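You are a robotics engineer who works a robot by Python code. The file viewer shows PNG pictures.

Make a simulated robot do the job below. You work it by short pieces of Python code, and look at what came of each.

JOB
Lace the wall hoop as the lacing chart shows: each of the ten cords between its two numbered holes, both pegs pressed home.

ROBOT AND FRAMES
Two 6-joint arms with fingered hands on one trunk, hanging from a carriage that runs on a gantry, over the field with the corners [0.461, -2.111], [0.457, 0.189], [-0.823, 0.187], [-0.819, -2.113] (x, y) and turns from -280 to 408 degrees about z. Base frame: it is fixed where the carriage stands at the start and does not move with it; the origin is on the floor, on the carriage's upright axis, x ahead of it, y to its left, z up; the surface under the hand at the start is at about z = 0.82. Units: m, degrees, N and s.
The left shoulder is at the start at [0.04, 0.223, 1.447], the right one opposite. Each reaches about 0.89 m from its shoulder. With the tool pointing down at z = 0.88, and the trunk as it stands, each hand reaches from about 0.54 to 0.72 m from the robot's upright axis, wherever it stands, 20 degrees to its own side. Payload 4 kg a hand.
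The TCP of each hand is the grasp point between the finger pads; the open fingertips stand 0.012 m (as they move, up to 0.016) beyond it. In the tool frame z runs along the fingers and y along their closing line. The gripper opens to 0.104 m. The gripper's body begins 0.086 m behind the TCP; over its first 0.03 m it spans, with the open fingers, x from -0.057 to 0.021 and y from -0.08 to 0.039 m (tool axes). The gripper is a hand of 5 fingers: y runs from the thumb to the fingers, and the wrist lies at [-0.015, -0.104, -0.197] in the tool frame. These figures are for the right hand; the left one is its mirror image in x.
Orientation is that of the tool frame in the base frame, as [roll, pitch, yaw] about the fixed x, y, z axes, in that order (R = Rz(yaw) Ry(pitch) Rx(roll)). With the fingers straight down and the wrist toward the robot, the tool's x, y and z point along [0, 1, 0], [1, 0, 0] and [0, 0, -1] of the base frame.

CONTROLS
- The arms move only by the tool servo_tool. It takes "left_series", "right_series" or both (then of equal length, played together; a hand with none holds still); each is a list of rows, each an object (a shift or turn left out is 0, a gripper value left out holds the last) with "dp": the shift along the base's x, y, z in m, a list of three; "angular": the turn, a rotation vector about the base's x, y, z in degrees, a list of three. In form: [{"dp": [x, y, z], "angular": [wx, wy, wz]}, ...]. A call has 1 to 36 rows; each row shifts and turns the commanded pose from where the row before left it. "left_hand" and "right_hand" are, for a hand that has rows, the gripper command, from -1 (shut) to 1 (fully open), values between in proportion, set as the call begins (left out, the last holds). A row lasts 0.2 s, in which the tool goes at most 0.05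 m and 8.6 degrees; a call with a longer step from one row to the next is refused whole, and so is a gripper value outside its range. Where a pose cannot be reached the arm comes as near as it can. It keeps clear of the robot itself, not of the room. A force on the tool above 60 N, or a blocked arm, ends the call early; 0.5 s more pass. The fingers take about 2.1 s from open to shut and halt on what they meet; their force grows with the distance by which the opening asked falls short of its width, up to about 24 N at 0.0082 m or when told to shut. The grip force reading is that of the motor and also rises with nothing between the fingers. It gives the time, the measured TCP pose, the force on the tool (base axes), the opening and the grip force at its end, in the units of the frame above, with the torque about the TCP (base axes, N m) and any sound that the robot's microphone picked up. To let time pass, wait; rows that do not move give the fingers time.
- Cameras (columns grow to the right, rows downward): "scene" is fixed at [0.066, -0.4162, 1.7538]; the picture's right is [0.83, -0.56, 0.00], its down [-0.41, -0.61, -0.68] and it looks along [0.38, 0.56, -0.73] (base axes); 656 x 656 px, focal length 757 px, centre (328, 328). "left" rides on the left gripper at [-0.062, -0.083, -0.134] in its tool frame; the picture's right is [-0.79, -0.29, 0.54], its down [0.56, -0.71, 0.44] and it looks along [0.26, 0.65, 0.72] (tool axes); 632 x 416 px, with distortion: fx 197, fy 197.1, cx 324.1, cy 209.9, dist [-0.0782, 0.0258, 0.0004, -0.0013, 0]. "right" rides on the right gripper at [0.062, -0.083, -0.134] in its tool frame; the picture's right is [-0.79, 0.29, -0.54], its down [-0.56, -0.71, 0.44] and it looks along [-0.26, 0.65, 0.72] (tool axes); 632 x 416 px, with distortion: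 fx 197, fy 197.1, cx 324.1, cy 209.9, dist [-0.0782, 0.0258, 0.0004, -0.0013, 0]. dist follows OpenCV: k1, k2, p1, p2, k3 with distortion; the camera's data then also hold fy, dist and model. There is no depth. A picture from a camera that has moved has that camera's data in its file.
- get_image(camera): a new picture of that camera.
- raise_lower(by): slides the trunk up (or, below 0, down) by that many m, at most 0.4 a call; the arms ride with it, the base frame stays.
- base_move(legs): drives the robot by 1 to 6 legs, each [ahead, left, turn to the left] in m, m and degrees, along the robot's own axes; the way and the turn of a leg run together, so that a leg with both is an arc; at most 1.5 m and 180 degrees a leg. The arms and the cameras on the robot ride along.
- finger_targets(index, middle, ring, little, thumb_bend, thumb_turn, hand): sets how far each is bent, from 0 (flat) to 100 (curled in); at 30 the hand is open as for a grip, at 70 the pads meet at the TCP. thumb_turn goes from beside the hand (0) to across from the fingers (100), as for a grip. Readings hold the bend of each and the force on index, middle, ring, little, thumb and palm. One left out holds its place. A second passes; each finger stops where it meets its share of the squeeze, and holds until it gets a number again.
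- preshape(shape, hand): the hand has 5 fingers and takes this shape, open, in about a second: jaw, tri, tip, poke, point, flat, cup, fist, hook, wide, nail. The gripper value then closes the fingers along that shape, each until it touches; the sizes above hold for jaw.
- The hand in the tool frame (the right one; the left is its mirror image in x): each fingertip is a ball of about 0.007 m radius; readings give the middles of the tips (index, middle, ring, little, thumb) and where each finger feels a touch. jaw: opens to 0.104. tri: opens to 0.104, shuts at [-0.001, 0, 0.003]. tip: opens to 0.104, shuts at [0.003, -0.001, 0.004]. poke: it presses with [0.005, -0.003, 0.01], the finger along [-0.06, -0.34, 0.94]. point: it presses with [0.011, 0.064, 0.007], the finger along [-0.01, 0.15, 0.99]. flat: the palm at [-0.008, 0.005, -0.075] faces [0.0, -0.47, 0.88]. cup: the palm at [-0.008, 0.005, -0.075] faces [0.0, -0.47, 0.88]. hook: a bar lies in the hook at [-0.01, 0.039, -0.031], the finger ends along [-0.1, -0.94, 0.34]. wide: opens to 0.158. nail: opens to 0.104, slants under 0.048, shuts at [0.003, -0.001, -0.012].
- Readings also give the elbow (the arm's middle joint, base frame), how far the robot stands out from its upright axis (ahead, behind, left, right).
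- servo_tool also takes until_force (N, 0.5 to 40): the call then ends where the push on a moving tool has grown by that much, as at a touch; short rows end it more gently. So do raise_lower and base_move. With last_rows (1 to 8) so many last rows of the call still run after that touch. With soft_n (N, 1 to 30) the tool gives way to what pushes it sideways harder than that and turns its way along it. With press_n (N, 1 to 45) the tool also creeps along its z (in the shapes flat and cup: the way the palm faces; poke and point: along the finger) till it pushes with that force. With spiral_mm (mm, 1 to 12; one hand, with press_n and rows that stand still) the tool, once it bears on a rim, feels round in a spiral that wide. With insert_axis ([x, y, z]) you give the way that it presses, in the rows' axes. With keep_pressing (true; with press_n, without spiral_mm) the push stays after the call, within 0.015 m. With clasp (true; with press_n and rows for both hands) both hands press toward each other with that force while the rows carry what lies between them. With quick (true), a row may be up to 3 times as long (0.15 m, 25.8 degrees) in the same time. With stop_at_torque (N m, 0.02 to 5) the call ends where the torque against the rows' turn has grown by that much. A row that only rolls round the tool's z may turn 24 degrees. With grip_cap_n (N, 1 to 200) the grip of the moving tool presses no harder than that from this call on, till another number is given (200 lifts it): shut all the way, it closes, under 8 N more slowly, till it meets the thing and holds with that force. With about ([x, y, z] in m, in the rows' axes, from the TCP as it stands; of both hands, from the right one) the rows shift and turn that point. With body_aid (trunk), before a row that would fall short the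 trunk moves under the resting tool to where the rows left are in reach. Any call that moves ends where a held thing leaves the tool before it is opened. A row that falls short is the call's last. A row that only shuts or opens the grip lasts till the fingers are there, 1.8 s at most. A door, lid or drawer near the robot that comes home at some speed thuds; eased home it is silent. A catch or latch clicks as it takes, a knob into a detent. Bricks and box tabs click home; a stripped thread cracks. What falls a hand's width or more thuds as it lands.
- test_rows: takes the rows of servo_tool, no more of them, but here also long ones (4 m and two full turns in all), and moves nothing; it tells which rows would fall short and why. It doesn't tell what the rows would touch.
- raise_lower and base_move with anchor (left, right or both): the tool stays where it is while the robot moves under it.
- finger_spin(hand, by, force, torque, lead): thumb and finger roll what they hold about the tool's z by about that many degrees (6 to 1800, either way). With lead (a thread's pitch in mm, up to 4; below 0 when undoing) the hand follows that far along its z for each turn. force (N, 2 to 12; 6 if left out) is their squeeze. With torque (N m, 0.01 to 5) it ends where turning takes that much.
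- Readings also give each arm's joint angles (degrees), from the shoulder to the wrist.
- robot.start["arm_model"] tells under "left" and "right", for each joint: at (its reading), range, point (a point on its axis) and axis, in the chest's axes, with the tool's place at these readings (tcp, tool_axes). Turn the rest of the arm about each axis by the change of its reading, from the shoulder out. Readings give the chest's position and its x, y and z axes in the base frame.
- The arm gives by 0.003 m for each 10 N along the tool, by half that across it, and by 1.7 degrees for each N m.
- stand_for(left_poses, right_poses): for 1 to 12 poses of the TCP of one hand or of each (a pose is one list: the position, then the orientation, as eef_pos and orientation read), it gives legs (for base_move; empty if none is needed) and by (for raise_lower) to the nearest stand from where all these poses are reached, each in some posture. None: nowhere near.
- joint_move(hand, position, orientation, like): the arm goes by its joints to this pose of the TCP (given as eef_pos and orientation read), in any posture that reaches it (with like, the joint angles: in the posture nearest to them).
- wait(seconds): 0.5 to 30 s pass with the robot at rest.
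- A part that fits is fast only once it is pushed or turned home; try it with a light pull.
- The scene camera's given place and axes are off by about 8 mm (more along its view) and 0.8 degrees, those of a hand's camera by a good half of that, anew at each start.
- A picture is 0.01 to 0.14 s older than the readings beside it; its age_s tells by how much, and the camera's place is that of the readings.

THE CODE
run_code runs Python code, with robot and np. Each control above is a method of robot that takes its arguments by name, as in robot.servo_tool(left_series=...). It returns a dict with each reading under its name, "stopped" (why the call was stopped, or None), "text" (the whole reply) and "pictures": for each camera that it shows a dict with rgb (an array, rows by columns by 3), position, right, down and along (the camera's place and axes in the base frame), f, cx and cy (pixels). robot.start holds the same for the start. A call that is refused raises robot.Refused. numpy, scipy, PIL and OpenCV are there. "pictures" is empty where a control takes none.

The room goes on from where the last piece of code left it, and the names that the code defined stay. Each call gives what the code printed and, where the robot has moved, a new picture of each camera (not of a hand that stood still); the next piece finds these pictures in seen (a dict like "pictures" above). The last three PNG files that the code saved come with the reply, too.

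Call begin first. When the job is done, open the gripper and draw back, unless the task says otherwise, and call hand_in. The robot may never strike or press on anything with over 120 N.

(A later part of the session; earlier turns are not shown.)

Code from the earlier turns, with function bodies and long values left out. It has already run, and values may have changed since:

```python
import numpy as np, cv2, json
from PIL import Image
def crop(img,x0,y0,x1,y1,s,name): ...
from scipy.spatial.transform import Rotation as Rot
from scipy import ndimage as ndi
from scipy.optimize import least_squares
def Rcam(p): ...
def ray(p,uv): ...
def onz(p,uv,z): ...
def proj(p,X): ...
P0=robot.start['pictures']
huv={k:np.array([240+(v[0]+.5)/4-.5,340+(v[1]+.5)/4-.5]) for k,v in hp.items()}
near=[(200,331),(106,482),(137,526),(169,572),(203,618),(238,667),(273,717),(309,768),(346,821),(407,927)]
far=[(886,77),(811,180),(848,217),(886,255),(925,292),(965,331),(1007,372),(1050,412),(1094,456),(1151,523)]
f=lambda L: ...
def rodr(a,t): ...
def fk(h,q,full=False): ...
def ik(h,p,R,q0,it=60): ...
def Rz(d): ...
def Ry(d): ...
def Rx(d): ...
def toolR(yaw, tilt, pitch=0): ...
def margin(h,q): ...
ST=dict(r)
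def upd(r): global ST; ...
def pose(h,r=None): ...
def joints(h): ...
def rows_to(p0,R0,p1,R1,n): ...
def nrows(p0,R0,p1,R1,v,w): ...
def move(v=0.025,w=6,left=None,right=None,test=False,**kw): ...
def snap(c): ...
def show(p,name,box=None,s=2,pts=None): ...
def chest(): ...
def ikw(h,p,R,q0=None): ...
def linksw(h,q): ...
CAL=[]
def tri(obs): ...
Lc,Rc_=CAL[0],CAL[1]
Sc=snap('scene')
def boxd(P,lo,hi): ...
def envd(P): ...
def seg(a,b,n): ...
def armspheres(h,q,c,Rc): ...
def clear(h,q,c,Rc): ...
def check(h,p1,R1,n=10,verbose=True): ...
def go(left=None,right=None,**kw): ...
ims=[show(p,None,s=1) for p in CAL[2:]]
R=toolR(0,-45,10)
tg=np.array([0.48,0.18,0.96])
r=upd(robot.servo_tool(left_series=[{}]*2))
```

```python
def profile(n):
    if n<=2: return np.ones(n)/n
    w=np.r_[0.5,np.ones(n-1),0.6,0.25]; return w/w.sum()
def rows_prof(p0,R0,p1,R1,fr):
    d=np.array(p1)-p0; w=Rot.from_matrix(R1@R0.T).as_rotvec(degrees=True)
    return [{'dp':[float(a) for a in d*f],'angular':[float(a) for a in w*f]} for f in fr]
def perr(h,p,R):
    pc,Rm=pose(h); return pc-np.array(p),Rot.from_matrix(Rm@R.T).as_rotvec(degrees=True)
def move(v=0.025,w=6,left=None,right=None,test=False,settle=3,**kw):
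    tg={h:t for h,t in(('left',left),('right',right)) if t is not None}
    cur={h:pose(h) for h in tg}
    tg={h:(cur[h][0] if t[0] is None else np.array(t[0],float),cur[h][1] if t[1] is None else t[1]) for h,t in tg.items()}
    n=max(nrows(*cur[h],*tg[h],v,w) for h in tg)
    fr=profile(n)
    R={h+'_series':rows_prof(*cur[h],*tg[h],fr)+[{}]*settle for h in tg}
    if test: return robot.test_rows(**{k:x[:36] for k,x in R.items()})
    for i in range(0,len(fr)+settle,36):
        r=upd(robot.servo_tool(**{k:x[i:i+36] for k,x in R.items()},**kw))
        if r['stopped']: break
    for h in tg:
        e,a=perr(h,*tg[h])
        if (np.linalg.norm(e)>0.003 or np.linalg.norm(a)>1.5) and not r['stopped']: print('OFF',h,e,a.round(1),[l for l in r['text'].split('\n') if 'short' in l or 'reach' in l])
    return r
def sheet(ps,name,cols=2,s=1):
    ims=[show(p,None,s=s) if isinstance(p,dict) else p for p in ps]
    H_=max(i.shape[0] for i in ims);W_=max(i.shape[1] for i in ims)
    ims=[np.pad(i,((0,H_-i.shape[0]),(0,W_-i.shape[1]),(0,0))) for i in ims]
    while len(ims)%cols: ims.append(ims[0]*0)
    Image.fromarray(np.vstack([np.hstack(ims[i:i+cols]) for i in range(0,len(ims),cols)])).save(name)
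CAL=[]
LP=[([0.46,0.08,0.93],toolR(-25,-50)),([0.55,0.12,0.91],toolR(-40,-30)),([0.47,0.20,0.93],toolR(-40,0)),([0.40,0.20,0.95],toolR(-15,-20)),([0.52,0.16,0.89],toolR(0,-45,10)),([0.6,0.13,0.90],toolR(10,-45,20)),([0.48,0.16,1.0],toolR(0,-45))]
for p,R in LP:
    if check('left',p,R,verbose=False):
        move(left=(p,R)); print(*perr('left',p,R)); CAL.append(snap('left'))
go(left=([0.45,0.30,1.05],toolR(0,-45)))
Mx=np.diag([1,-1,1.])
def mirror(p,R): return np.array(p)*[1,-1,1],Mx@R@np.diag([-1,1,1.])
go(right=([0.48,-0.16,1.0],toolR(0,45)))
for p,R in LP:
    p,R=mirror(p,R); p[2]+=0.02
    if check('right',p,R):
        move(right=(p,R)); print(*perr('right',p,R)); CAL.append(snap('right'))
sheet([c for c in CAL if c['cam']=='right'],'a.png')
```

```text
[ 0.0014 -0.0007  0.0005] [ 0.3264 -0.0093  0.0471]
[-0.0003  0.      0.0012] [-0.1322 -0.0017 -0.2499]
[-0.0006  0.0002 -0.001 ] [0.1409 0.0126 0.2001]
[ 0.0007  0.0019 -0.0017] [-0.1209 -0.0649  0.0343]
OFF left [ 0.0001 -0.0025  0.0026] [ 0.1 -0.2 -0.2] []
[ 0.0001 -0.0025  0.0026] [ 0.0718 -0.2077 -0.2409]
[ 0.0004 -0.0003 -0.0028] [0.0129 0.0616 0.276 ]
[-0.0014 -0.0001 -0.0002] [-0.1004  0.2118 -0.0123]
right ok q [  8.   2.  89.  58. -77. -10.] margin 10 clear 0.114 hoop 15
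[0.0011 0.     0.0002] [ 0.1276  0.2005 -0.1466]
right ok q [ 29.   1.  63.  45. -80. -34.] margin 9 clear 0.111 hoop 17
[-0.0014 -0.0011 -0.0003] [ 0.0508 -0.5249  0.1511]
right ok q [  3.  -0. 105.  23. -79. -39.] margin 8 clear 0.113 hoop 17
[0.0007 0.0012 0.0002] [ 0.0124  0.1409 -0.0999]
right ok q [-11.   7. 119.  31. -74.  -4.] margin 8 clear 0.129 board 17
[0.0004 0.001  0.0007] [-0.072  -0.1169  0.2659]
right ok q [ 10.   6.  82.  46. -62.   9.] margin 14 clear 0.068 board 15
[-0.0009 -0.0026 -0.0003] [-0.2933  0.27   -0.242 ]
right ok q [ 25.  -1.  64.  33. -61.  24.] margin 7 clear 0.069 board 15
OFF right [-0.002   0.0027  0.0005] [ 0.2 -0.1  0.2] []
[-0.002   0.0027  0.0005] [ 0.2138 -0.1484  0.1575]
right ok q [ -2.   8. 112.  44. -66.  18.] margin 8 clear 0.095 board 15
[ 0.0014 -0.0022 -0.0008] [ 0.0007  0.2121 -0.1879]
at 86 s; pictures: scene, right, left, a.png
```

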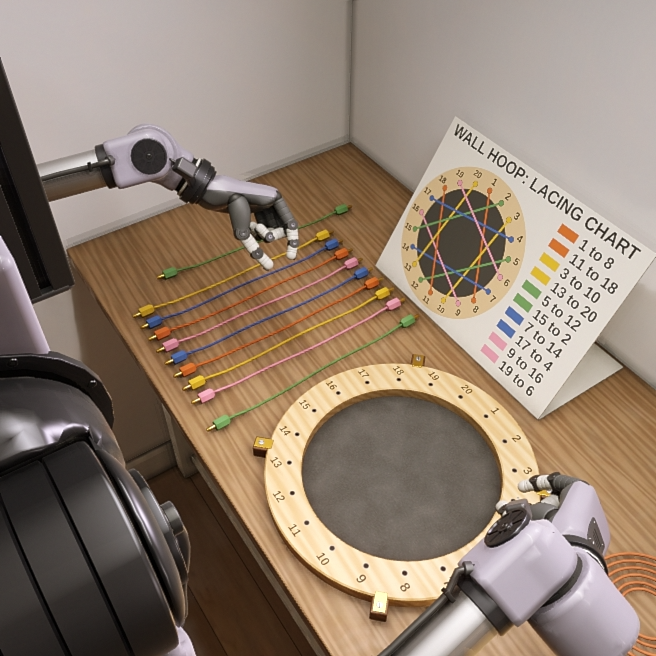

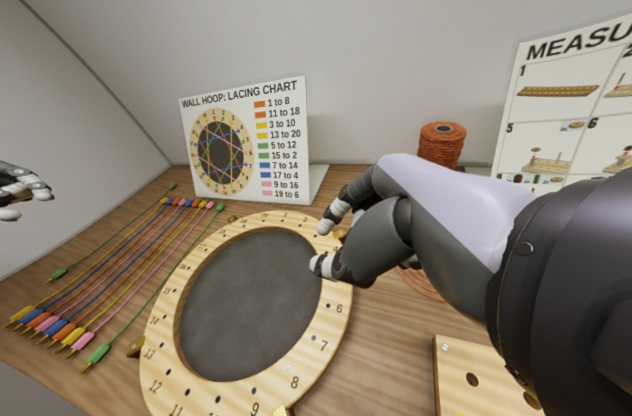

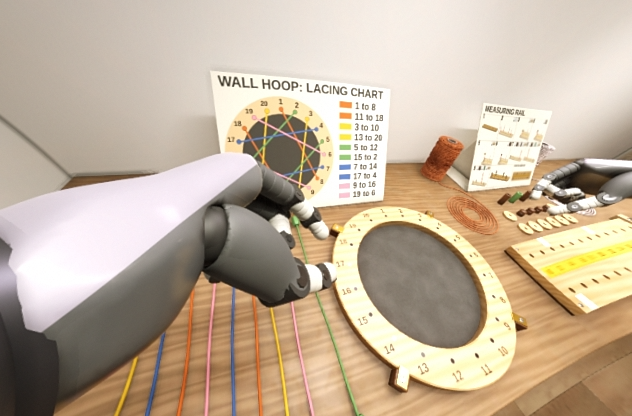

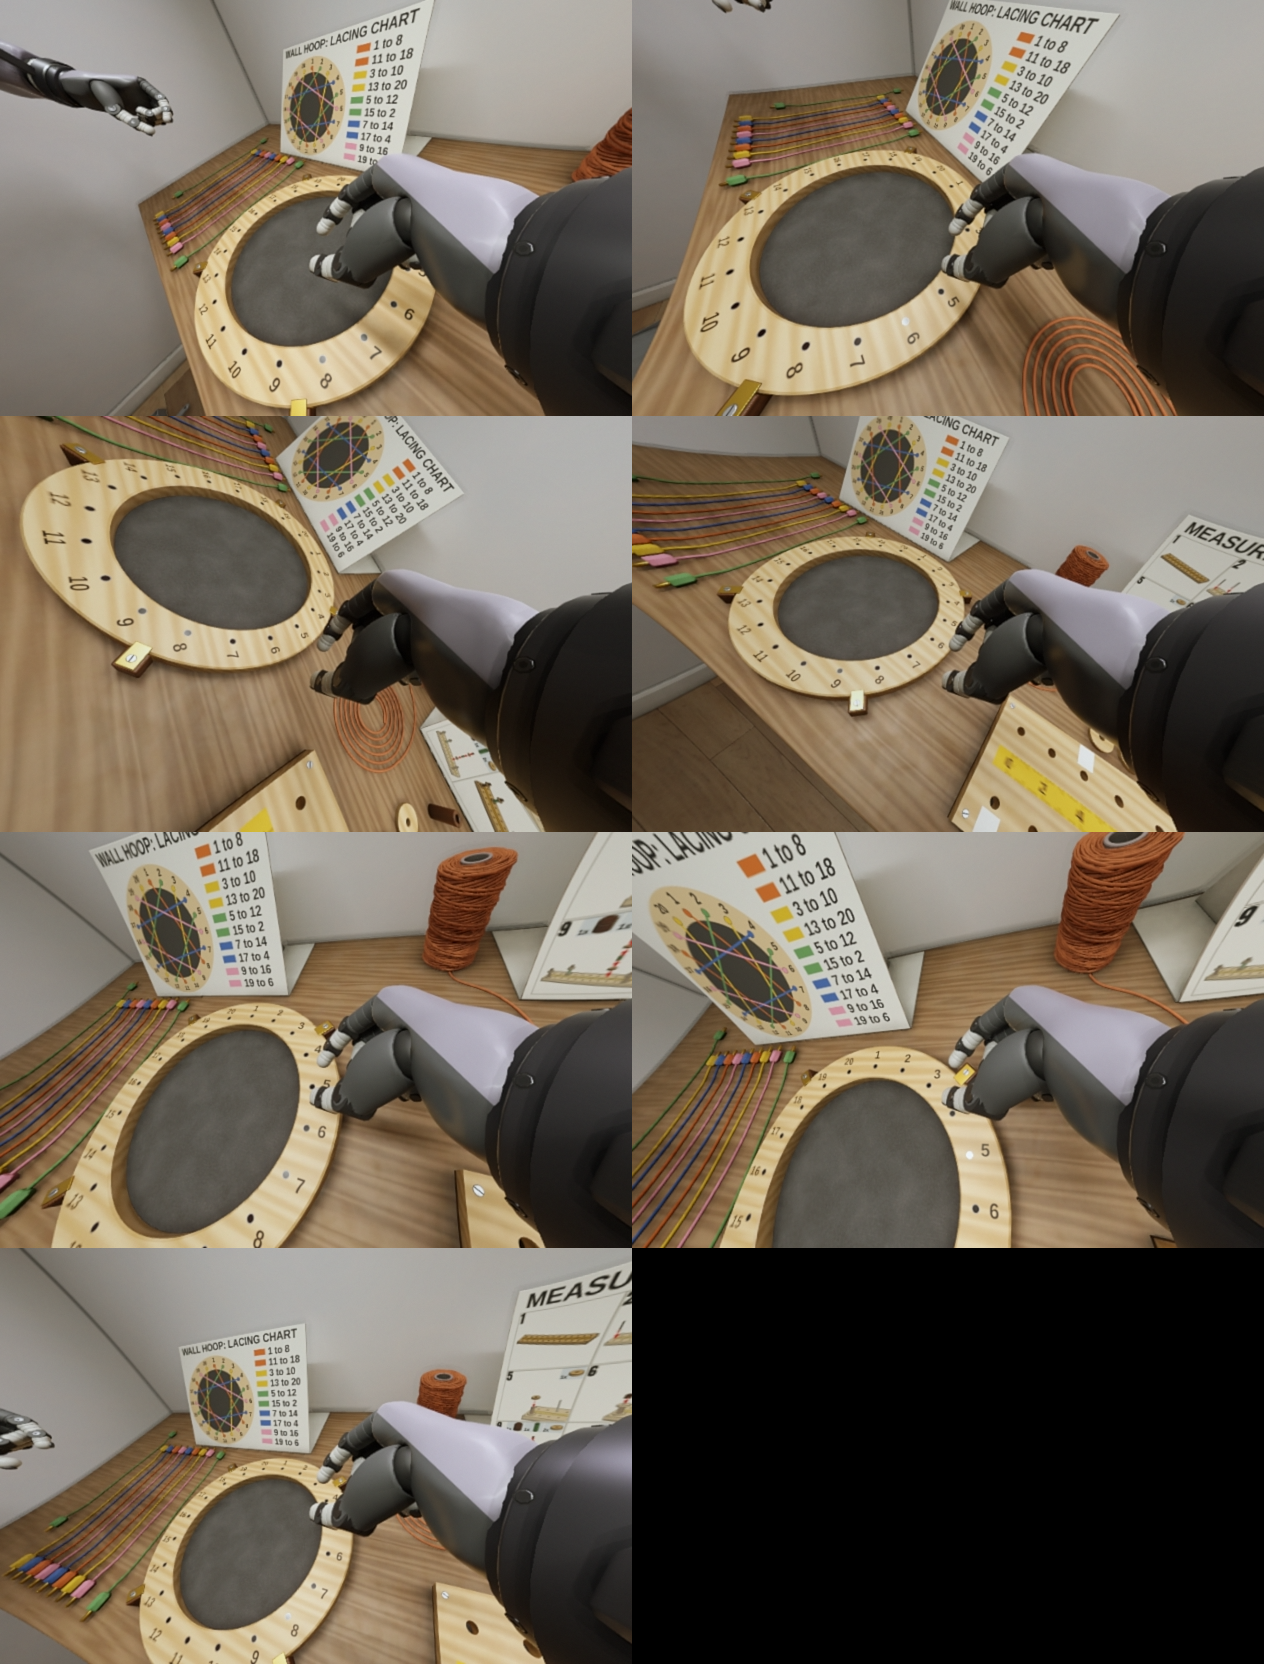

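```python
def holes_model(g):
    a=np.radians(g[4]-18*np.arange(20)); return np.c_[g[0]+g[3]*np.cos(a),g[1]+g[3]*np.sin(a),np.full(20,g[2])]
def rect(p,x0,x1,y0,y1,z,res):
    # top view: rows run to -x, columns to -y
    xs=np.arange(x1,x0,-res); ys=np.arange(y1,y0,-res)
    X,Y=np.meshgrid(xs,ys,indexing='ij'); Pw=np.c_[X.ravel(),Y.ravel(),np.full(X.size,z)]
    uv=proj(p,Pw); cc=(Pw-p['position'])@Rcam(p)
    bad=(cc[:,2]<0.01)|(np.hypot(cc[:,0],cc[:,1])>2.4*cc[:,2]); uv[bad]=-10
    uv=uv.astype(np.float32).reshape(*X.shape,2)
    return cv2.remap(p['rgb'],uv[...,0],uv[...,1],cv2.INTER_CUBIC,borderValue=0),xs,ys
def corr(p,d):
    q=dict(p); R=Rcam(p); q['position']=p['position']+R@d[:3]; R2=R@Rot.from_rotvec(d[3:6]).as_matrix()
    q['right'],q['down'],q['along']=R2.T; return q
def find_holes(p,Hs,win=0.009):
    out={}
    for k,X in enumerate(Hs):
        uv=proj(p,X)[0]
        if not(6<uv[0]<p['rgb'].shape[1]-6 and 6<uv[1]<p['rgb'].shape[0]-6): continue
        e=proj(p,X+np.array([[0.001,0,0],[0,0.001,0]]))-uv; sv=np.linalg.svd(e)[1]
        if sv[1]<0.22: continue
        im,xs,ys=rect(p,X[0]-win-0.008,X[0]+win+0.008,X[1]-win-0.008,X[1]+win+0.008,X[2],0.0004)
        im=im.astype(float); s=im[...,0]+0.0
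        bg=np.median(s)
        if bg<120: continue
        f=ndi.gaussian_filter(s,4)-ndi.gaussian_filter(s,10)
        f[:20]=0;f[-20:]=0;f[:,:20]=0;f[:,-20:]=0
        i,j=np.unravel_index(f.argmin(),f.shape)
        I,J=np.mgrid[:s.shape[0],:s.shape[1]]
        for it in range(3):
            d=np.hypot(I-i,J-j); ring=s[(d>14)&(d<17)]; b=np.median(ring)
            w=np.clip(b-s-0.2*(b-s[d<5].min()),0,None)*(d<14)
            if w.sum()<=0: break
            i,j=(w*I).sum()/w.sum(),(w*J).sum()/w.sum()
        if w.sum()<=0 or b-s[d<5].min()<40 or np.percentile(ring,3)<0.72*b or b<120: continue
        out[k]=proj(p,[xs[0]-i*0.0004,ys[0]-j*0.0004,X[2]])[0]
    return out
G=np.array([0.48,0.015,0.838,0.158,-0.4])
DC={'left':np.zeros(6),'right':np.zeros(6),'scene':np.zeros(6)}
Sc0=dict(P0['scene']);Sc0['cam']='scene'
def bundle(obs):
    def res(x):
        Hs=holes_model(x[:5]); D={'left':x[5:11],'right':x[11:17],'scene':x[17:23]}; r=[]
        for p,o in obs:
            if o: r.append((proj(corr(p,D[p['cam']]),Hs[list(o)])-np.array(list(o.values()))).ravel()/0.4)
        for k in D: r.append(D[k]/np.r_[[0.008]*3,[0.015]*3])
        return np.concatenate(r)
    s=least_squares(res,np.r_[G,DC['left'],DC['right'],DC['scene']],loss='soft_l1',x_scale='jac')
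    return s.x
for it,win in enumerate([0.011,0.006,0.003]):
    obs=[(p,find_holes(corr(p,DC[p['cam']]),holes_model(G),win)) for p in CAL]
    obs.append((Sc0,{k-1:huv[k] for k in huv} if it==0 else find_holes(corr(Sc0,DC['scene']),holes_model(G),win)))
    x=bundle(obs); G=x[:5]; DC={'left':x[5:11],'right':x[11:17],'scene':x[17:23]}
    print(G,{k:np.r_[v[:3]*1000,np.degrees(v[3:])].round(2) for k,v in DC.items()})
Hs=holes_model(G)
for p,o in obs:
    q=corr(p,DC[p['cam']]); e=onz(q,list(o.values()),G[2])-Hs[list(o)]
    print(p['cam'],len(o),(e.mean(0)*1000).round(2),(e.std(0)*1000).round(2))
```

```text
[0.4808 0.028  0.8427 0.1598 0.276 ] {'left': array([ 6.85, -4.69,  6.54, -1.19, -0.21,  0.53]), 'right': array([-0.68,  1.12, -9.32, -0.36, -0.27, -0.06]), 'scene': array([-2.06, -7.94, -2.47,  0.55, -0.51, -0.54])}
[0.4819 0.0287 0.8423 0.1594 0.2229] {'left': array([ 6.68, -3.62,  7.87, -1.11, -0.27,  0.42]), 'right': array([-1.4 ,  0.87, -7.99, -0.4 , -0.22,  0.04]), 'scene': array([-3.  , -6.78,  1.55,  0.62, -0.41, -0.53])}
[0.4819 0.0287 0.8423 0.1594 0.223 ] {'left': array([ 6.68, -3.62,  7.87, -1.11, -0.27,  0.42]), 'right': array([-1.4 ,  0.87, -7.99, -0.4 , -0.22,  0.04]), 'scene': array([-2.98, -6.8 ,  1.54,  0.62, -0.41, -0.52])}
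left 11 [-0.63  0.11  0.  ] [0.31 0.2  0.  ]
left 12 [ 0.32 -0.27  0.  ] [0.14 0.28 0.  ]
left 17 [ 0.17 -0.17  0.  ] [0.34 0.14 0.  ]
left 15 [-0.41  0.13  0.  ] [0.41 0.35 0.  ]
left 13 [-1.03  2.16  0.  ] [0.51 0.69 0.  ]
left 9 [ 0.45 -0.14  0.  ] [0.35 0.25 0.  ]
left 14 [-0.08 -1.81  0.  ] [0.39 0.29 0.  ]
right 15 [ 0.42 -0.74  0.  ] [0.32 0.32 0.  ]
right 16 [0.34 0.17 0.  ] [0.33 0.36 0.  ]
right 20 [ 0.   -0.16  0.  ] [0.36 0.65 0.  ]
right 20 [ 0.05  0.46 -0.  ] [0.19 0.31 0.  ]
right 17 [-0.91 -0.3   0.  ] [0.41 0.23 0.  ]
right 10 [-0.09 -0.12  0.  ] [0.15 0.36 0.  ]
right 17 [1.13 1.62 0.  ] [0.44 0.3  0.  ]
scene 20 [-0.01 -0.01 -0.  ] [0.05 0.03 0.  ]
at 86 s; pictures: none, as the robot has not moved
```

```python
for p in CAL[:3]+CAL[7:9]:
    t,R=p['tcp']; print(R.T@(p['position']-t),(R.T@Rcam(p)).T.ravel().round(4))
def bundle2(obs,sp=0.0006,sa=np.radians(0.15)):
    n=len(obs)
    def res(x):
        Hs=holes_model(x[:5]); D={'left':x[5:11],'right':x[11:17],'scene':x[17:23]}; r=[]
        for i,(p,o) in enumerate(obs):
            e=x[23+6*i:29+6*i]
            r.append((proj(corr(corr(p,D[p['cam']]),e*(p['cam']!='scene')),Hs[list(o)])-np.array(list(o.values()))).ravel()/0.2)
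            r.append(e/np.r_[[sp]*3,[sa]*3])
        for k in D: r.append(D[k]/np.r_[[0.008]*3,[0.015]*3])
        return np.concatenate(r)
    s=least_squares(res,np.r_[G,DC['left'],DC['right'],DC['scene'],np.zeros(6*n)],loss='soft_l1',x_scale='jac')
    sd=np.sqrt(np.diag(np.linalg.inv(s.jac.T@s.jac)))
    return s.x,sd,s
x,sd,s=bundle2(obs); G=x[:5]; DC={'left':x[5:11],'right':x[11:17],'scene':x[17:23]}
fm=lambda v:np.r_[v[:3]*1000,np.degrees(v[3:])].round(2)
print(G,sd[:5]); 
for i,k in enumerate(DC): print(k,fm(DC[k]),fm(sd[5+6*i:11+6*i]))
for i in range(len(obs)): print(fm(x[23+6*i:29+6*i]))
print(np.sqrt(np.mean(s.fun**2)))
ims=[]
for h in ['left','right']:
    p=snap(h); t,R=pose(h); ft=np.array(ST[h+'_fingertips'])[[0,4]]@R.T+t
    ims+= [show(p,None,(280,200,370,300),6,proj(p,ft)),show(p,None,(280,200,370,300),6,proj(corr(p,DC[h]),ft))]
sheet(ims,'a.png')
```

```text
[-0.0605 -0.0841 -0.1348] [-0.7888 -0.2874  0.5432  0.5581 -0.7054  0.437   0.2576  0.6479  0.7169]
[-0.0609 -0.0834 -0.1338] [-0.7888 -0.2887  0.5426  0.5587 -0.705   0.437   0.2564  0.6479  0.7173]
[-0.0612 -0.0824 -0.1342] [-0.7892 -0.2904  0.5412  0.559  -0.7045  0.4371  0.2543  0.6475  0.7183]
[ 0.0611 -0.0846 -0.1332] [-0.7875  0.2873 -0.5452 -0.559  -0.7055  0.4357 -0.2595  0.6479  0.7161]
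[ 0.0616 -0.0835 -0.1358] [-0.7902  0.2867 -0.5416 -0.5563 -0.706   0.4381 -0.2568  0.6475  0.7175]
[0.4822 0.0287 0.8424 0.1593 0.1116] [0.0007 0.0005 0.0007 0.0003 0.0898]
left [ 6.15 -2.89  8.28 -0.91 -0.18  0.44] [0.65 0.56 1.05 0.07 0.09 0.09]
right [-0.71  1.01 -7.25 -0.44 -0.32  0.22] [0.63 0.56 1.07 0.07 0.08 0.09]
scene [-3.97 -7.32  2.46  0.61 -0.32 -0.45] [1.77 1.6  2.3  0.07 0.09 0.08]
[ 0.06 -0.17  0.37 -0.   -0.06  0.03]
[-0.02  0.29 -0.58 -0.01  0.01  0.01]
[ 0.08 -0.16  0.75 -0.05  0.02 -0.04]
[-0.22  0.15  0.24  0.03 -0.01 -0.02]
[ 0.9  -0.84 -0.03  0.09  0.09  0.  ]
[ 0.06  0.08 -0.76 -0.02  0.03 -0.01]
[-0.67  0.34 -0.06 -0.04 -0.09  0.04]
[-0.12 -0.24 -0.13  0.03 -0.05  0.  ]
[-0.15 -0.11  0.37 -0.03 -0.04 -0.03]
[-0.19  0.09 -0.86 -0.03  0.01  0.07]
[ 0.38  0.23 -0.29  0.03  0.   -0.05]
[-0.46 -0.43  1.36  0.05 -0.01  0.01]
[ 0.17 -0.09  0.15 -0.01 -0.01  0.03]
[ 0.37  0.79 -0.17 -0.05  0.1  -0.03]
[0. 0. 0. 0. 0. 0.]
0.5246986899322663
at 86 s; pictures: a.png
```

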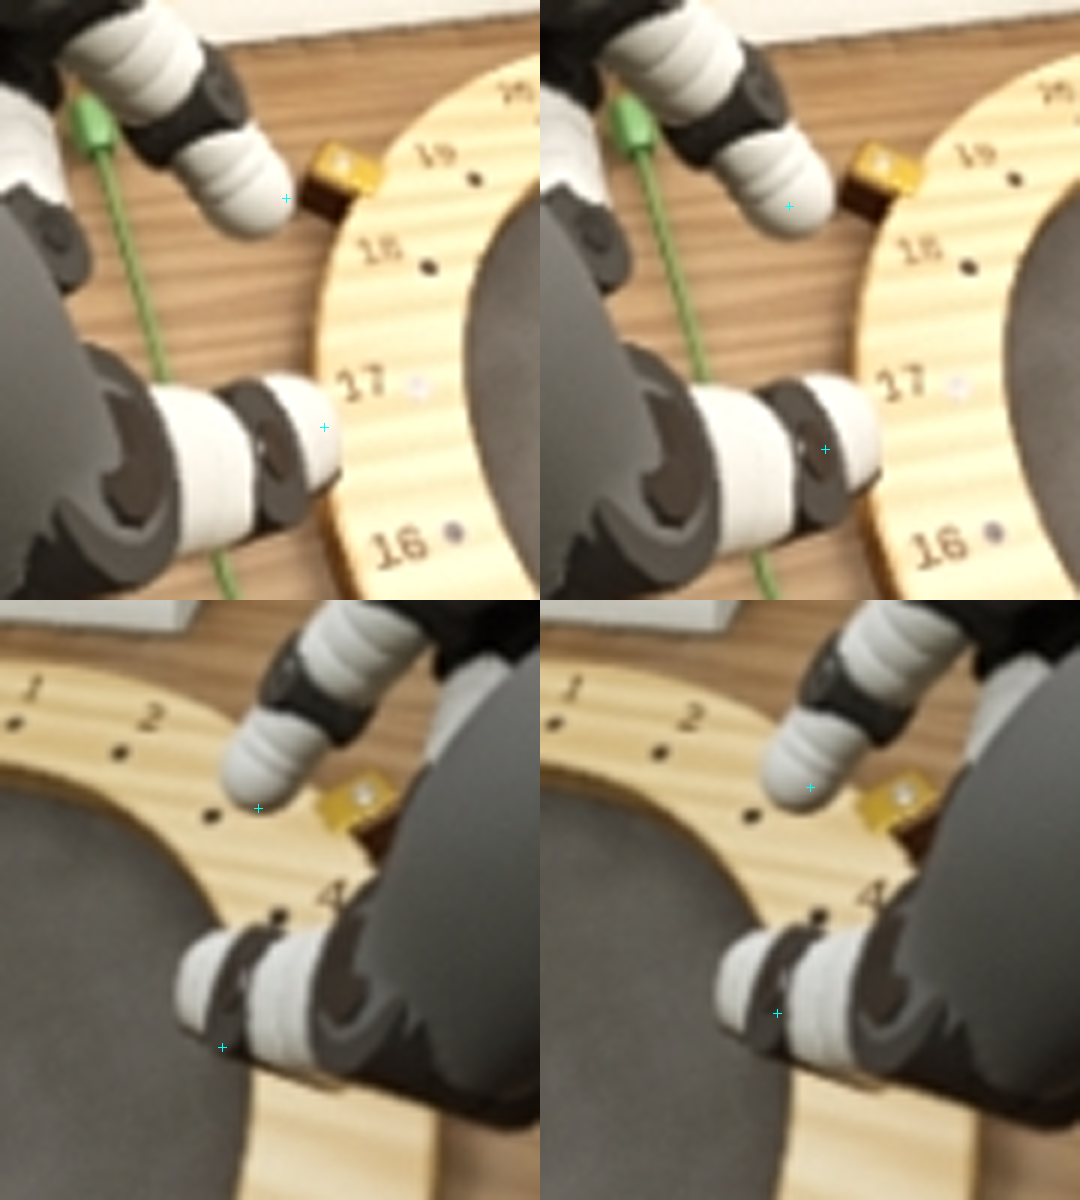

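```python
def cs(c):
    p=snap(c); q=corr(p,DC[c]); return q
HOLES=holes_model(G)
SC=corr(Sc0,DC['scene'])
N=onz(SC,f(near),0.829);F=onz(SC,f(far),0.829)
print(np.c_[N[:,:2],F[:,:2]])
print(onz(SC,[(376,275),(539,419),(622,367),(68,250),(325,650),(350,143)],0.821))
def ikb(h,p,R,b,q0):
    Rc=Rz(b[2]); c=np.array([b[0],b[1],b[3]])
    q,ok=ik(h,Rc.T@(np.array(p)-c),Rc.T@R,q0,40); return q,ok,c,Rc
SEEDS=[[20,30,70,-60,-40,0],[20,30,70,60,-60,0],[20,30,70,0,-60,-60],[20,30,70,0,-60,60],[20,30,70,90,-40,90],[20,30,70,-90,-40,-90],[20,30,70,0,40,0]]
def sols(h,p,R,b):
    out=[]
    for s in SEEDS:
        q,ok,c,Rc=ikb(h,p,R,b,s)
        if ok and not any(np.abs(q-o[0]).max()<3 for o in out): out.append((q,margin(h,q),clear(h,q,c,Rc)))
    return out
def pr(h,p,R,b):
    print(h,np.round(p,3),b)
    for q,m,c in sols(h,p,R,b): print('    ',q.round(),'m%.0f'%m,'%.3f %s %d'%c)
for b in [(0.1,0,0,1.446),(0.1,0,0,1.36),(0.1,0.1,-20,1.40),(0.1,-0.05,15,1.40)]:
    pr('left',[0.675,0.39,0.83],toolR(90,-45),b)
    pr('left',[0.5,0.3,1.28],toolR(45,-45),b)
b=(0,0,0,1.446)
for yaw in [-45,-90,-135]:
  for p in [[0.45,0.15,0.86],[0.35,0.15,0.86],[0.6,0.15,0.86],[0.45,0.0,0.86]]:
    print(yaw,end=' ');pr('left',p,toolR(yaw,45),b)
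```

```text
[[0.3895 0.5926 0.7526 0.5745]
 [0.3142 0.5274 0.6782 0.5288]
 [0.3142 0.4959 0.6779 0.4966]
 [0.3141 0.464  0.6775 0.4643]
 [0.3147 0.4325 0.6779 0.4332]
 [0.3149 0.4001 0.678  0.4015]
 [0.3149 0.3683 0.678  0.3691]
 [0.3149 0.3367 0.6787 0.3379]
 [0.3148 0.3049 0.6783 0.3052]
 [0.3106 0.2469 0.6742 0.2595]]
[[ 0.7021  0.3888  0.821 ]
 [ 0.7189 -0.0105  0.821 ]
 [ 0.9053 -0.0092  0.821 ]
 [ 0.2598  0.7648  0.821 ]
 [ 0.2559 -0.1186  0.821 ]
 [ 0.9072  0.7676  0.821 ]]
left [0.675 0.39  0.83 ] (0.1, 0, 0, 1.446)
     [ 16.   5.  35. -78. -34. 168.] m4 0.022 table 15
     [ 14.  11.  59. 135.  41. -46.] m19 0.022 table 15
left [0.5  0.3  1.28] (0.1, 0, 0, 1.446)
left [0.675 0.39  0.83 ] (0.1, 0, 0, 1.36)
     [  9.   3.  64. -54. -44. 137.] m11 0.022 table 15
     [  8.  15.  82. 149.  54. -61.] m15 0.022 table 15
left [0.5  0.3  1.28] (0.1, 0, 0, 1.36)
left [0.675 0.39  0.83 ] (0.1, 0.1, -20, 1.4)
     [ -4.   8.  71. -54. -56. 156.] m16 0.022 table 15
     [ -6.  20.  89. 145.  67. -39.] m19 0.022 table 15
left [0.5  0.3  1.28] (0.1, 0.1, -20, 1.4)
left [0.675 0.39  0.83 ] (0.1, -0.05, 15, 1.4)
     [ 27.  -2.  28. -83. -28. 159.] m6 0.022 table 15
     [ 25.   4.  52. 137.  34. -63.] m12 0.022 table 15
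left [0.5  0.3  1.28] (0.1, -0.05, 15, 1.4)
-45 left [0.45 0.15 0.86] (0, 0, 0, 1.446)
-45 left [0.35 0.15 0.86] (0, 0, 0, 1.446)
-45 left [0.6  0.15 0.86] (0, 0, 0, 1.446)
-45 left [0.45 0.   0.86] (0, 0, 0, 1.446)
-90 left [0.45 0.15 0.86] (0, 0, 0, 1.446)
     [  -9.   -2.   96.   47.  -54. -124.] m6 0.034 hoop 17
     [  -8.    7.   75. -109.   44.   33.] m15 0.034 hoop 17
-90 left [0.35 0.15 0.86] (0, 0, 0, 1.446)
     [ -25.   -2.  109.   49.  -52. -127.] m6 0.041 hoop 17
     [ -24.    8.   87. -105.   41.   29.] m16 0.041 hoop 17
-90 left [0.6  0.15 0.86] (0, 0, 0, 1.446)
     [  18.   -1.   65.   50.  -50. -128.] m7 0.034 hoop 17
     [  20.    5.   41. -106.   43.   24.] m13 0.034 hoop 17
-90 left [0.45 0.   0.86] (0, 0, 0, 1.446)
-135 left [0.45 0.15 0.86] (0, 0, 0, 1.446)
     [  11.    7.   75.   62.  -90. -155.] m15 0.034 hoop 17
     [  13.   13.   50. -112.   84.    4.] m21 0.034 hoop 17
-135 left [0.35 0.15 0.86] (0, 0, 0, 1.446)
     [  -7.    9.   95.   65.  -89. -152.] m17 0.036 hoop 17
     [  -5.   15.   71. -108.   82.    8.] m23 0.036 hoop 17
-135 left [0.6  0.15 0.86] (0, 0, 0, 1.446)
-135 left [0.45 0.   0.86] (0, 0, 0, 1.446)
     [  12.   -3.   53. -125.   77.   10.] m5 0.034 hoop 17
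at 86 s; pictures: none, as the robot has not moved
```

```python
def base():
    x,y,hd=ST['robot x, y, heading']; return np.array([x,y,hd,ST['chest position'][2]])
def envd(P):
    d={}
    d['table']=boxd(P,[0.25,-2.3,0],[0.95,0.78,0.821])
    rr=np.linalg.norm(P[:,:2]-G[:2],axis=1)
    d['hoop']=np.hypot(np.maximum(rr-0.205,0),np.maximum(P[:,2]-0.843,0))
    d['wallx']=0.90-P[:,0]; d['wally']=0.755-P[:,1]
    n=np.array([-0.26,0,0.09]);n=n/np.linalg.norm(n)
    d['chart']=np.maximum(boxd(P,[0.70,-0.02,0.8],[0.9,0.40,1.10]),(P-[0.70,0,0.82])@n)
    d['spool']=boxd(P,[0.74,-0.35,0.8],[0.88,-0.22,0.98])
    d['chart2']=boxd(P,[0.69,-0.85,0.8],[0.9,-0.35,1.10])
    d['board']=boxd(P,[0.26,-1.0,0.8],[0.72,-0.26,0.86])
    return d
def follow(left=None,right=None,settle=3,**kw):
    S={}
    for h,L in(('left',left),('right',right)):
        if L is None: continue
        p0,R0=pose(h); rows=[]
        for p,R in L:
            rows+=rows_to(p0,R0,p,R,1); p0,R0=np.array(p),R
        S[h+'_series']=rows+[{}]*settle
    n=max(len(v) for v in S.values())
    for k in S: S[k]=S[k]+[{}]*(n-len(S[k]))
    if kw.pop('test',False): return robot.test_rows(**{k:x[:36] for k,x in S.items()})
    for i in range(0,n,36):
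        r=upd(robot.servo_tool(**{k:x[i:i+36] for k,x in S.items()},**kw))
        if r['stopped']: break
        if 'out of reach' in r['text']: print('SHORT',[l for l in r['text'].split('\n') if 'out of reach' in l]); break
    return r
def fkw(h,q):
    c,Rc=chest(); p,R=fk(h,q); return Rc@p+c,Rc@R
def ease(n):
    return np.cumsum(profile(n))
def jpath(h,q1,p1=None,R1=None,v=0.025,w=6,n=None):
    q0=joints(h); c,Rc=chest()
    D=[fkw(h,q0+(q1-q0)*t) for t in np.linspace(0,1,21)]
    if n is None: n=int(np.ceil(20*max(max(np.linalg.norm(a[0]-b[0])/v,np.degrees(Rot.from_matrix(a[1]@b[1].T).magnitude())/w) for a,b in zip(D,D[1:]))))
    n=max(n,int(np.abs(q1-q0).max()/12),3)
    pm,Rm=pose(h); e0=pm-D[0][0]; e1=(np.array(p1)-D[-1][0]) if p1 is not None else e0
    L=[];worst=(9,'',0)
    for t in ease(n):
        q=q0+(q1-q0)*t; p,R=fkw(h,q); L.append((p+e0*(1-t)+e1*t,R)); worst=min(worst,clear(h,q,c,Rc))
    if R1 is not None: L[-1]=(L[-1][0],R1)
    return L,worst
def jgo(h,p,R,seed,minclear=0.01,dry=False,**kw):
    q,ok=ikw(h,p,R,seed); assert ok,'no ik'
    L,worst=jpath(h,q,p,R,**kw); P=np.array([l[0] for l in L])
    print(h,'q',joints(h).round(),'->',q.round(),'n',len(L),'clear %.3f %s %d'%worst,'zmin %.3f xmax %.3f'%(P[:,2].min(),P[:,0].max()))
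    if dry: return L
    assert worst[0]>minclear
    r=follow(**{h:L}); e,a=perr(h,p,R)
    if np.linalg.norm(e)>0.004 or np.linalg.norm(a)>1.5: print('OFF',e,a)
    return r
def base_to(x=None,y=None,hd=None,z=None,anchor=None,turn_first=False):
    b=base(); x=b[0] if x is None else x; y=b[1] if y is None else y; hd=b[2] if hd is None else hd
    kw={'anchor':anchor} if anchor else {}
    if z is not None and z>b[3]+0.003: upd(robot.raise_lower(by=float(z-b[3]),**kw))
    d=Rz(-(hd if turn_first else b[2]))[:2,:2]@np.array([x-b[0],y-b[1]]); legs=[]
    if np.linalg.norm(d)>0.004: legs.append([float(d[0]),float(d[1]),0.])
    if abs(hd-b[2])>0.6: legs.insert(0 if turn_first else len(legs),[0.,0.,float(hd-b[2])])
    if legs: r=upd(robot.base_move(legs=legs,**kw))
    if z is not None and z<b[3]-0.003: upd(robot.raise_lower(by=float(z-b[3]),**kw))
    return base()
go(right=([0.45,-0.22,1.08],toolR(0,45)))
print(base_to(0.08,0.08,-20,1.40)); print(ST['text'])
L=jgo('left',[0.64,0.37,0.93],toolR(90,-45),[-4,8,71,-54,-56,156],dry=True)
print(follow(left=L,test=True)['text'])
```

```text
[  0.0786   0.0796 -20.3      1.4042]
t: 91.6
left_eef_pos: [0.6057, 0.2042, 1.0066]
left_orientation: [-180.0, 44.6, 69.8]
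left_contact_force: [0.2, 0.4, -0.3]
left_moment: [-0.01, 0.02, 0.0]
left_grip_width: 0.0222
left_gripper_force: 0.0
left_shape: tip
left_bend: [63.0, 93.0, 95.0, 96.0, 62.0, 100.0]
left_finger forces: [0.1, 0.0, 0.0, 0.1, 0.0, 0.0]
left_fingertips: [[-0.0068, 0.0167, 0.0042], [0.01, -0.0038, -0.0472], [0.0264, -0.0066, -0.0552], [0.0431, -0.0104, -0.0625], [-0.0006, -0.0186, 0.0031]]
left_joint angles: [-10.4, 44.4, 0.0, 113.0, 74.0, -48.2, 21.2]
left_elbow: [0.2626, 0.5069, 1.1552]
right_eef_pos: [0.4272, -0.2816, 1.0345]
right_orientation: [-179.7, -45.1, 69.5]
right_contact_force: [0.9, 0.1, -0.2]
right_moment: [0.04, -0.01, 0.04]
right_grip_width: 0.0194
right_gripper_force: 0.1
right_shape: tip
right_bend: [63.0, 93.0, 95.0, 96.0, 63.0, 100.0]
right_finger forces: [0.0, 0.0, 0.1, 0.0, 0.0, 0.1]
right_fingertips: [[0.0071, 0.0159, 0.0036], [-0.0094, -0.0032, -0.0472], [-0.0261, -0.0064, -0.0557], [-0.0419, -0.0091, -0.0615], [0.0004, -0.0201, 0.0026]]
right_joint angles: [-7.2, 27.8, 0.0, 123.2, 55.2, -62.2, 30.5]
right_elbow: [-0.0234, -0.2892, 1.0949]
trunk travel left (down, up): [-0.654, 0.146]
robot x, y, heading: [0.0786, 0.0796, -20.3]
stands out: [0.496, 0.094, 0.54, 0.455]
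chest position: [0.0785, 0.0773, 1.4042]
chest axes: [[0.9386, -0.345, -0.0001], [0.345, 0.9386, 0.0], [0.0001, 0.0, 1.0]]
left q [-10.  44. 113.  74. -48.  21.] -> [-10.  10.  95. -45. -69. 140.] n 23 clear 0.075 chart 15 zmin 0.904 xmax 0.655
every row is in reach
left fingertips at the last pose, as now bent (base frame): [[0.648, 0.388, 0.931], [0.6, 0.367, 0.955], [0.583, 0.364, 0.949], [0.567, 0.361, 0.943], [0.643, 0.353, 0.927]]
at 92 s; pictures: scene, right, left
```

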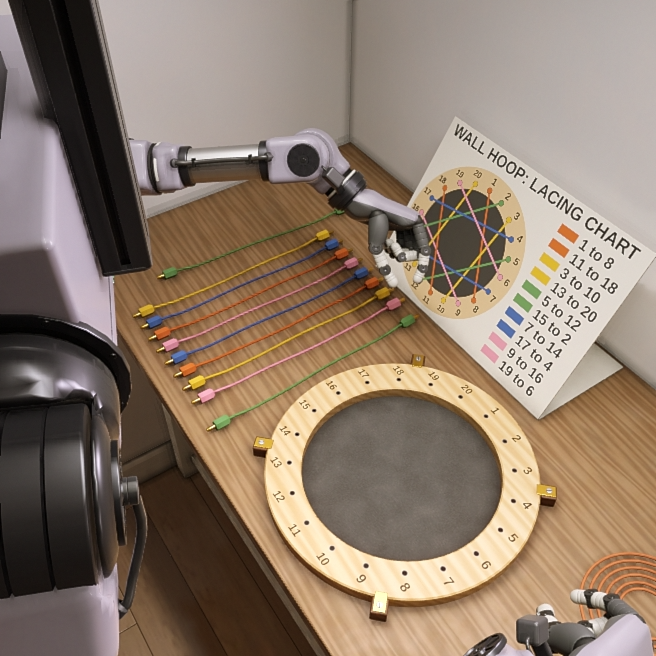

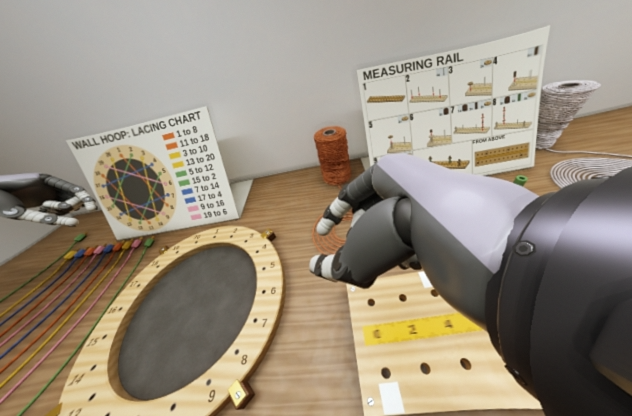

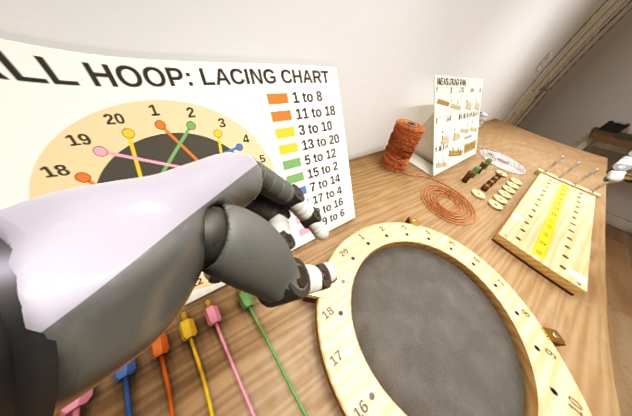

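```python
jgo('left',[0.64,0.37,0.93],toolR(90,-45),[-4,8,71,-54,-56,156])
a=cs('left')
go(left=([0.625,0.37,0.875],None))
b=cs('left')
u=proj(b,[0.678,0.33,0.829])[0]; print(u)
show(b,'a.png',(u[0]-90,u[1]-80,u[0]+70,u[1]+70),7,proj(b,F))
s=cs('scene'); show(s,'b.png',(270,180,450,360),6)
```

```text
left q [-10.  44. 113.  74. -48.  21.] -> [-10.  10.  95. -45. -69. 140.] n 23 clear 0.075 chart 15 zmin 0.904 xmax 0.655
[374.6279 304.2172]
at 99 s; pictures: scene, left, a.png, b.png
```

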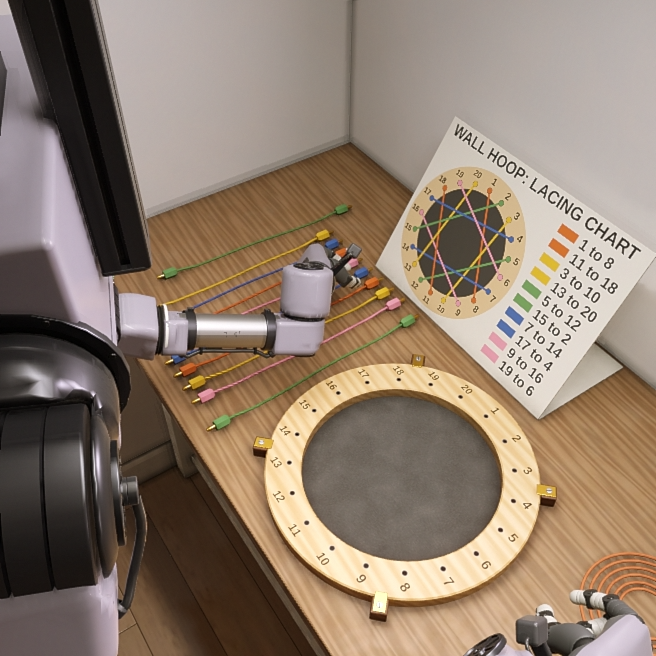

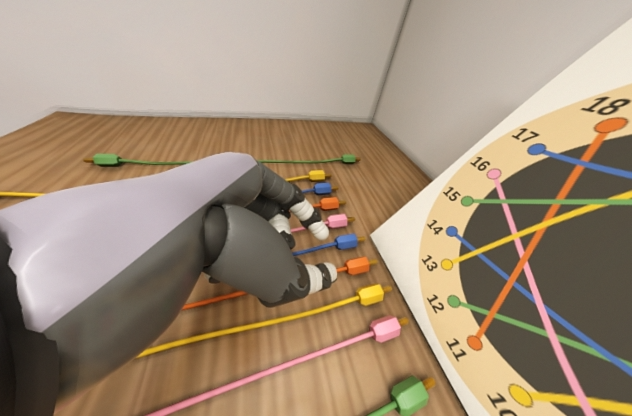

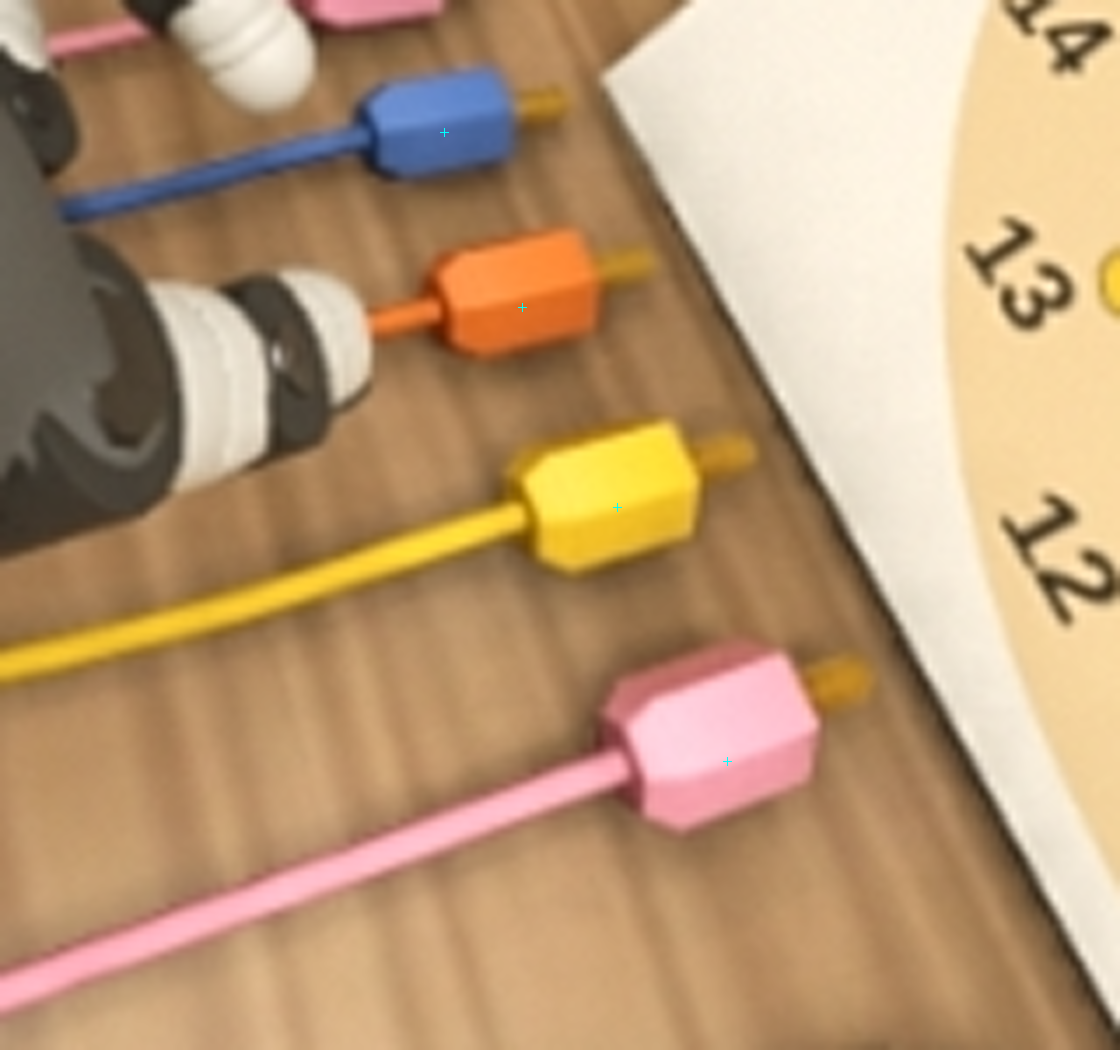

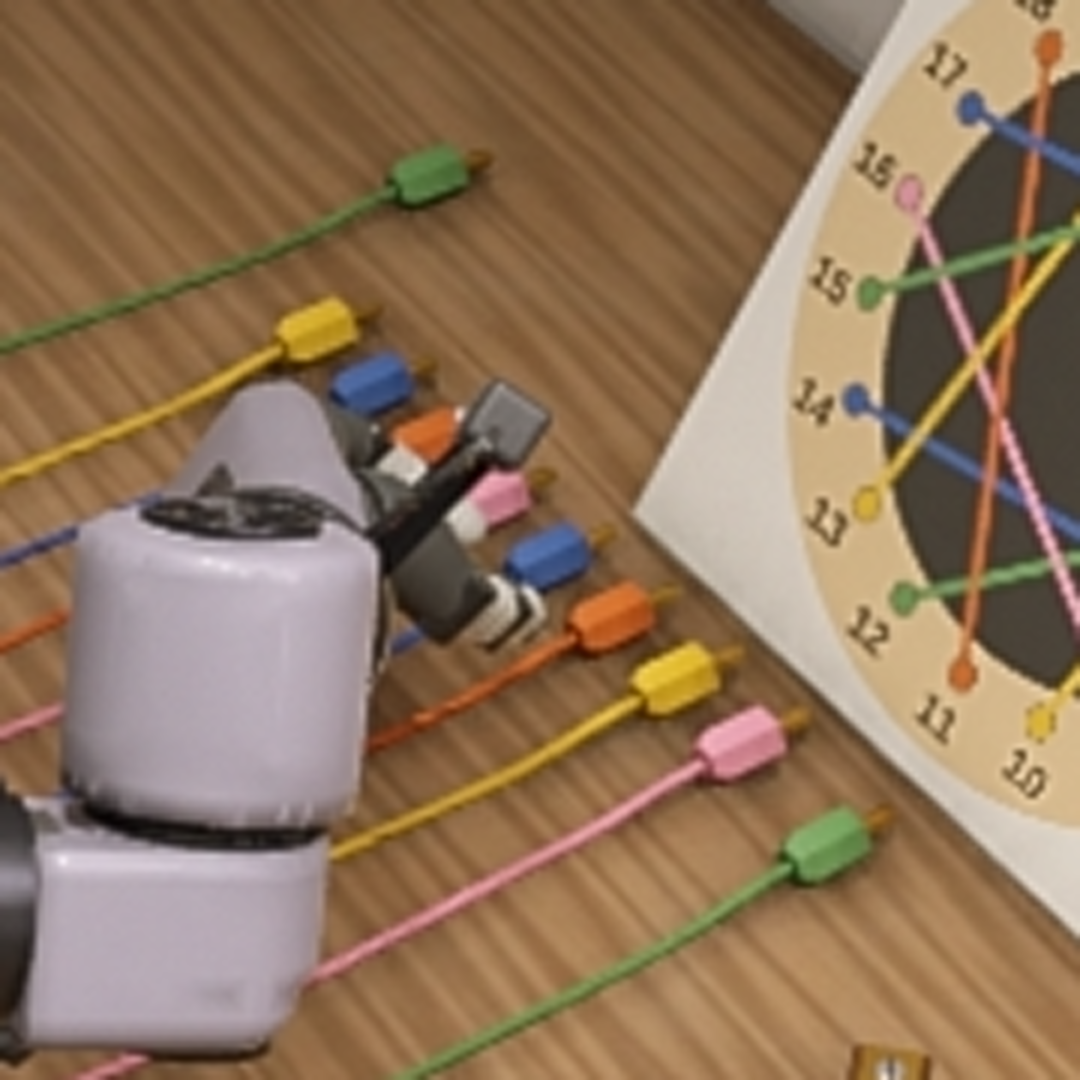

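```python
PEG=dict(R=0.0085,L=0.024,ch=0.004,Rc=0.0055,rp=0.0024,Lp=0.014)
def frame_axis(a,roll=0,up=None):
    a=np.array(a,float);a/=np.linalg.norm(a)
    u=np.array([0,0,1.]) if up is None else np.array(up,float)
    if abs(a@u)>0.9: u=np.array([1.,0,0])
    e1=np.cross(u,a);e1/=np.linalg.norm(e1);e2=np.cross(a,e1)
    c,s=np.cos(roll),np.sin(roll)
    return c*e1+s*e2,-s*e1+c*e2,a
def peg_pts(c,a,roll=0,P=None,up=None):
    # c: middle of the head, a: toward the pin
    P=P or PEG; e1,e2,a=frame_axis(a,roll,up); an=np.radians(np.arange(6)*60); ring=np.cos(an)[:,None]*e1+np.sin(an)[:,None]*e2
    return [c+a*P['L']/2+ring*P['R'],c-a*(P['L']/2-P['ch'])+ring*P['R'],c-a*P['L']/2+ring*P['Rc']],c+a*(P['L']/2+P['Lp'])
def draw_peg(p,c,a,roll=0,half=40,s=8,up=None,P=None):
    P=P or PEG
    rings,tip=peg_pts(np.array(c),a,roll,P,up); u=proj(p,(np.array(c)+tip)/2)[0]
    x0=int(max(0,u[0]-half));y0=int(max(0,u[1]-half))
    im=show(p,None,(x0,y0,x0+2*half,y0+2*half),s)
    f=lambda X:[tuple(int(round(v)) for v in (w-[x0,y0]+.5)*s-.5) for w in proj(p,X)]
    hull=cv2.convexHull(np.array(f(np.vstack(rings))))
    cv2.polylines(im,[hull],True,(0,255,255),1)
    a=np.array(a)/np.linalg.norm(a); n=np.cross(a,tip-p['position']); n/=np.linalg.norm(n); b0=c+a*P['L']/2
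    cv2.polylines(im,[np.array(f([b0+n*P['rp'],tip-a*0.002+n*P['rp'],tip,tip-a*0.002-n*P['rp'],b0-n*P['rp']]))],False,(0,255,255),1)
    return im
def hsv(p): return cv2.cvtColor(p['rgb'],cv2.COLOR_RGB2HSV).astype(float)
def fit_sil(views,x0,model,prior=None,iters=4,nrm=3.0,verbose=False):
    # edge fit: sample the model outline, look for the strongest colour edge along the normal
    x=np.array(x0,float)
    labs=[cv2.cvtColor(p['rgb'].astype(np.float32)/255,cv2.COLOR_RGB2Lab) for p in views]
    for it in range(iters):
        con=[]
        for vi,p in enumerate(views):
            Pm,cen=model(x); uv=proj(p,Pm); hi=cv2.convexHull(uv.astype(np.float32),returnPoints=False).ravel(); uc=proj(p,cen)[0]
            lab=labs[vi]; ci=ndi.map_coordinates(lab[...,1],[[uc[1]],[uc[0]]],order=1)[0],ndi.map_coordinates(lab[...,2],[[uc[1]],[uc[0]]],order=1)[0]
            for i,j in zip(hi,np.roll(hi,-1)):
                e=uv[j]-uv[i]; l=np.linalg.norm(e)
                if l<1.5: continue
                n=np.array([e[1],-e[0]])/l
                if n@(uv[i]-uc)<0: n=-n
                for t in (np.arange(int(l/1.5))+.5)/int(l/1.5):
                    m=uv[i]+e*t; ss=np.arange(-nrm,nrm+.01,0.25); S=m+ss[:,None]*n
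                    A=np.stack([ndi.map_coordinates(lab[...,k],[S[:,1],S[:,0]],order=1,mode='nearest') for k in range(3)],1)
                    d=np.hypot(A[:,1]-ci[0],A[:,2]-ci[1]); g=np.gradient(ndi.gaussian_filter1d(d,1.5))
                    k=g.argmax()
                    if d[-1]-d[0]<10 or k<1 or k>len(ss)-2 or d[0]>0.6*d[-1]: continue
                    gg=np.clip(g-0.4*g[k],0,None)*(np.abs(ss-ss[k])<1.6); s0=(gg*ss).sum()/gg.sum()
                    con.append((vi,i,j,t,n,m+s0*n))
        def res(x):
            Pm,_=model(x); U=[proj(p,Pm) for p in views]
            r=[(U[vi][i]*(1-t)+U[vi][j]*t-m)@n/0.35 for vi,i,j,t,n,m in con]
            return np.r_[r,prior(x) if prior else []]
        s=least_squares(res,x,loss='soft_l1',x_scale='jac'); x=s.x
    return x,len(con),float(np.sqrt(np.mean(s.fun[:len(con)]**2))*0.35) if con else 9
a=dict(a);b=dict(b)
for k in [8,7,5]:
    def model(x):
        P=dict(PEG,R=x[4],L=x[5],ch=x[6],Rc=x[7]); ax=[np.cos(x[3]),np.sin(x[3]),0]
        return np.vstack(peg_pts(x[:3],ax,0,P)[0]),x[:3]
    x0=np.r_[F[k],0,0.0085,0.024,0.004,0.0055]
    x,n,e=fit_sil([a,b,SC],x0,model,lambda x:(x-x0)/[.003,.003,.003,.1,.002,.004,.002,.002]); print(k,x,n,e)
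P=dict(PEG,R=x[4],L=x[5],ch=x[6],Rc=x[7])
sheet([draw_peg(v,x[:3],[np.cos(x[3]),np.sin(x[3]),0],P=P,half=25,s=10) for v in [a,b,SC]],'a.png',3)
Image.fromarray(rect(b,0.65,0.72,0.24,0.42,0.829,0.0002)[0]).save('b.png')
```

```text
8 [ 0.6758  0.3059  0.8302 -0.0423  0.0085  0.0232  0.0086  0.0049] 85 0.7520720082929854
7 [0.6772 0.3396 0.8288 0.0083 0.0082 0.0217 0.0025 0.0067] 107 0.632409968946274
5 [ 0.6776  0.405   0.8262 -0.0368  0.0092  0.0231  0.006   0.006 ] 68 0.49098702472778316
at 99 s; pictures: a.png, b.png
```

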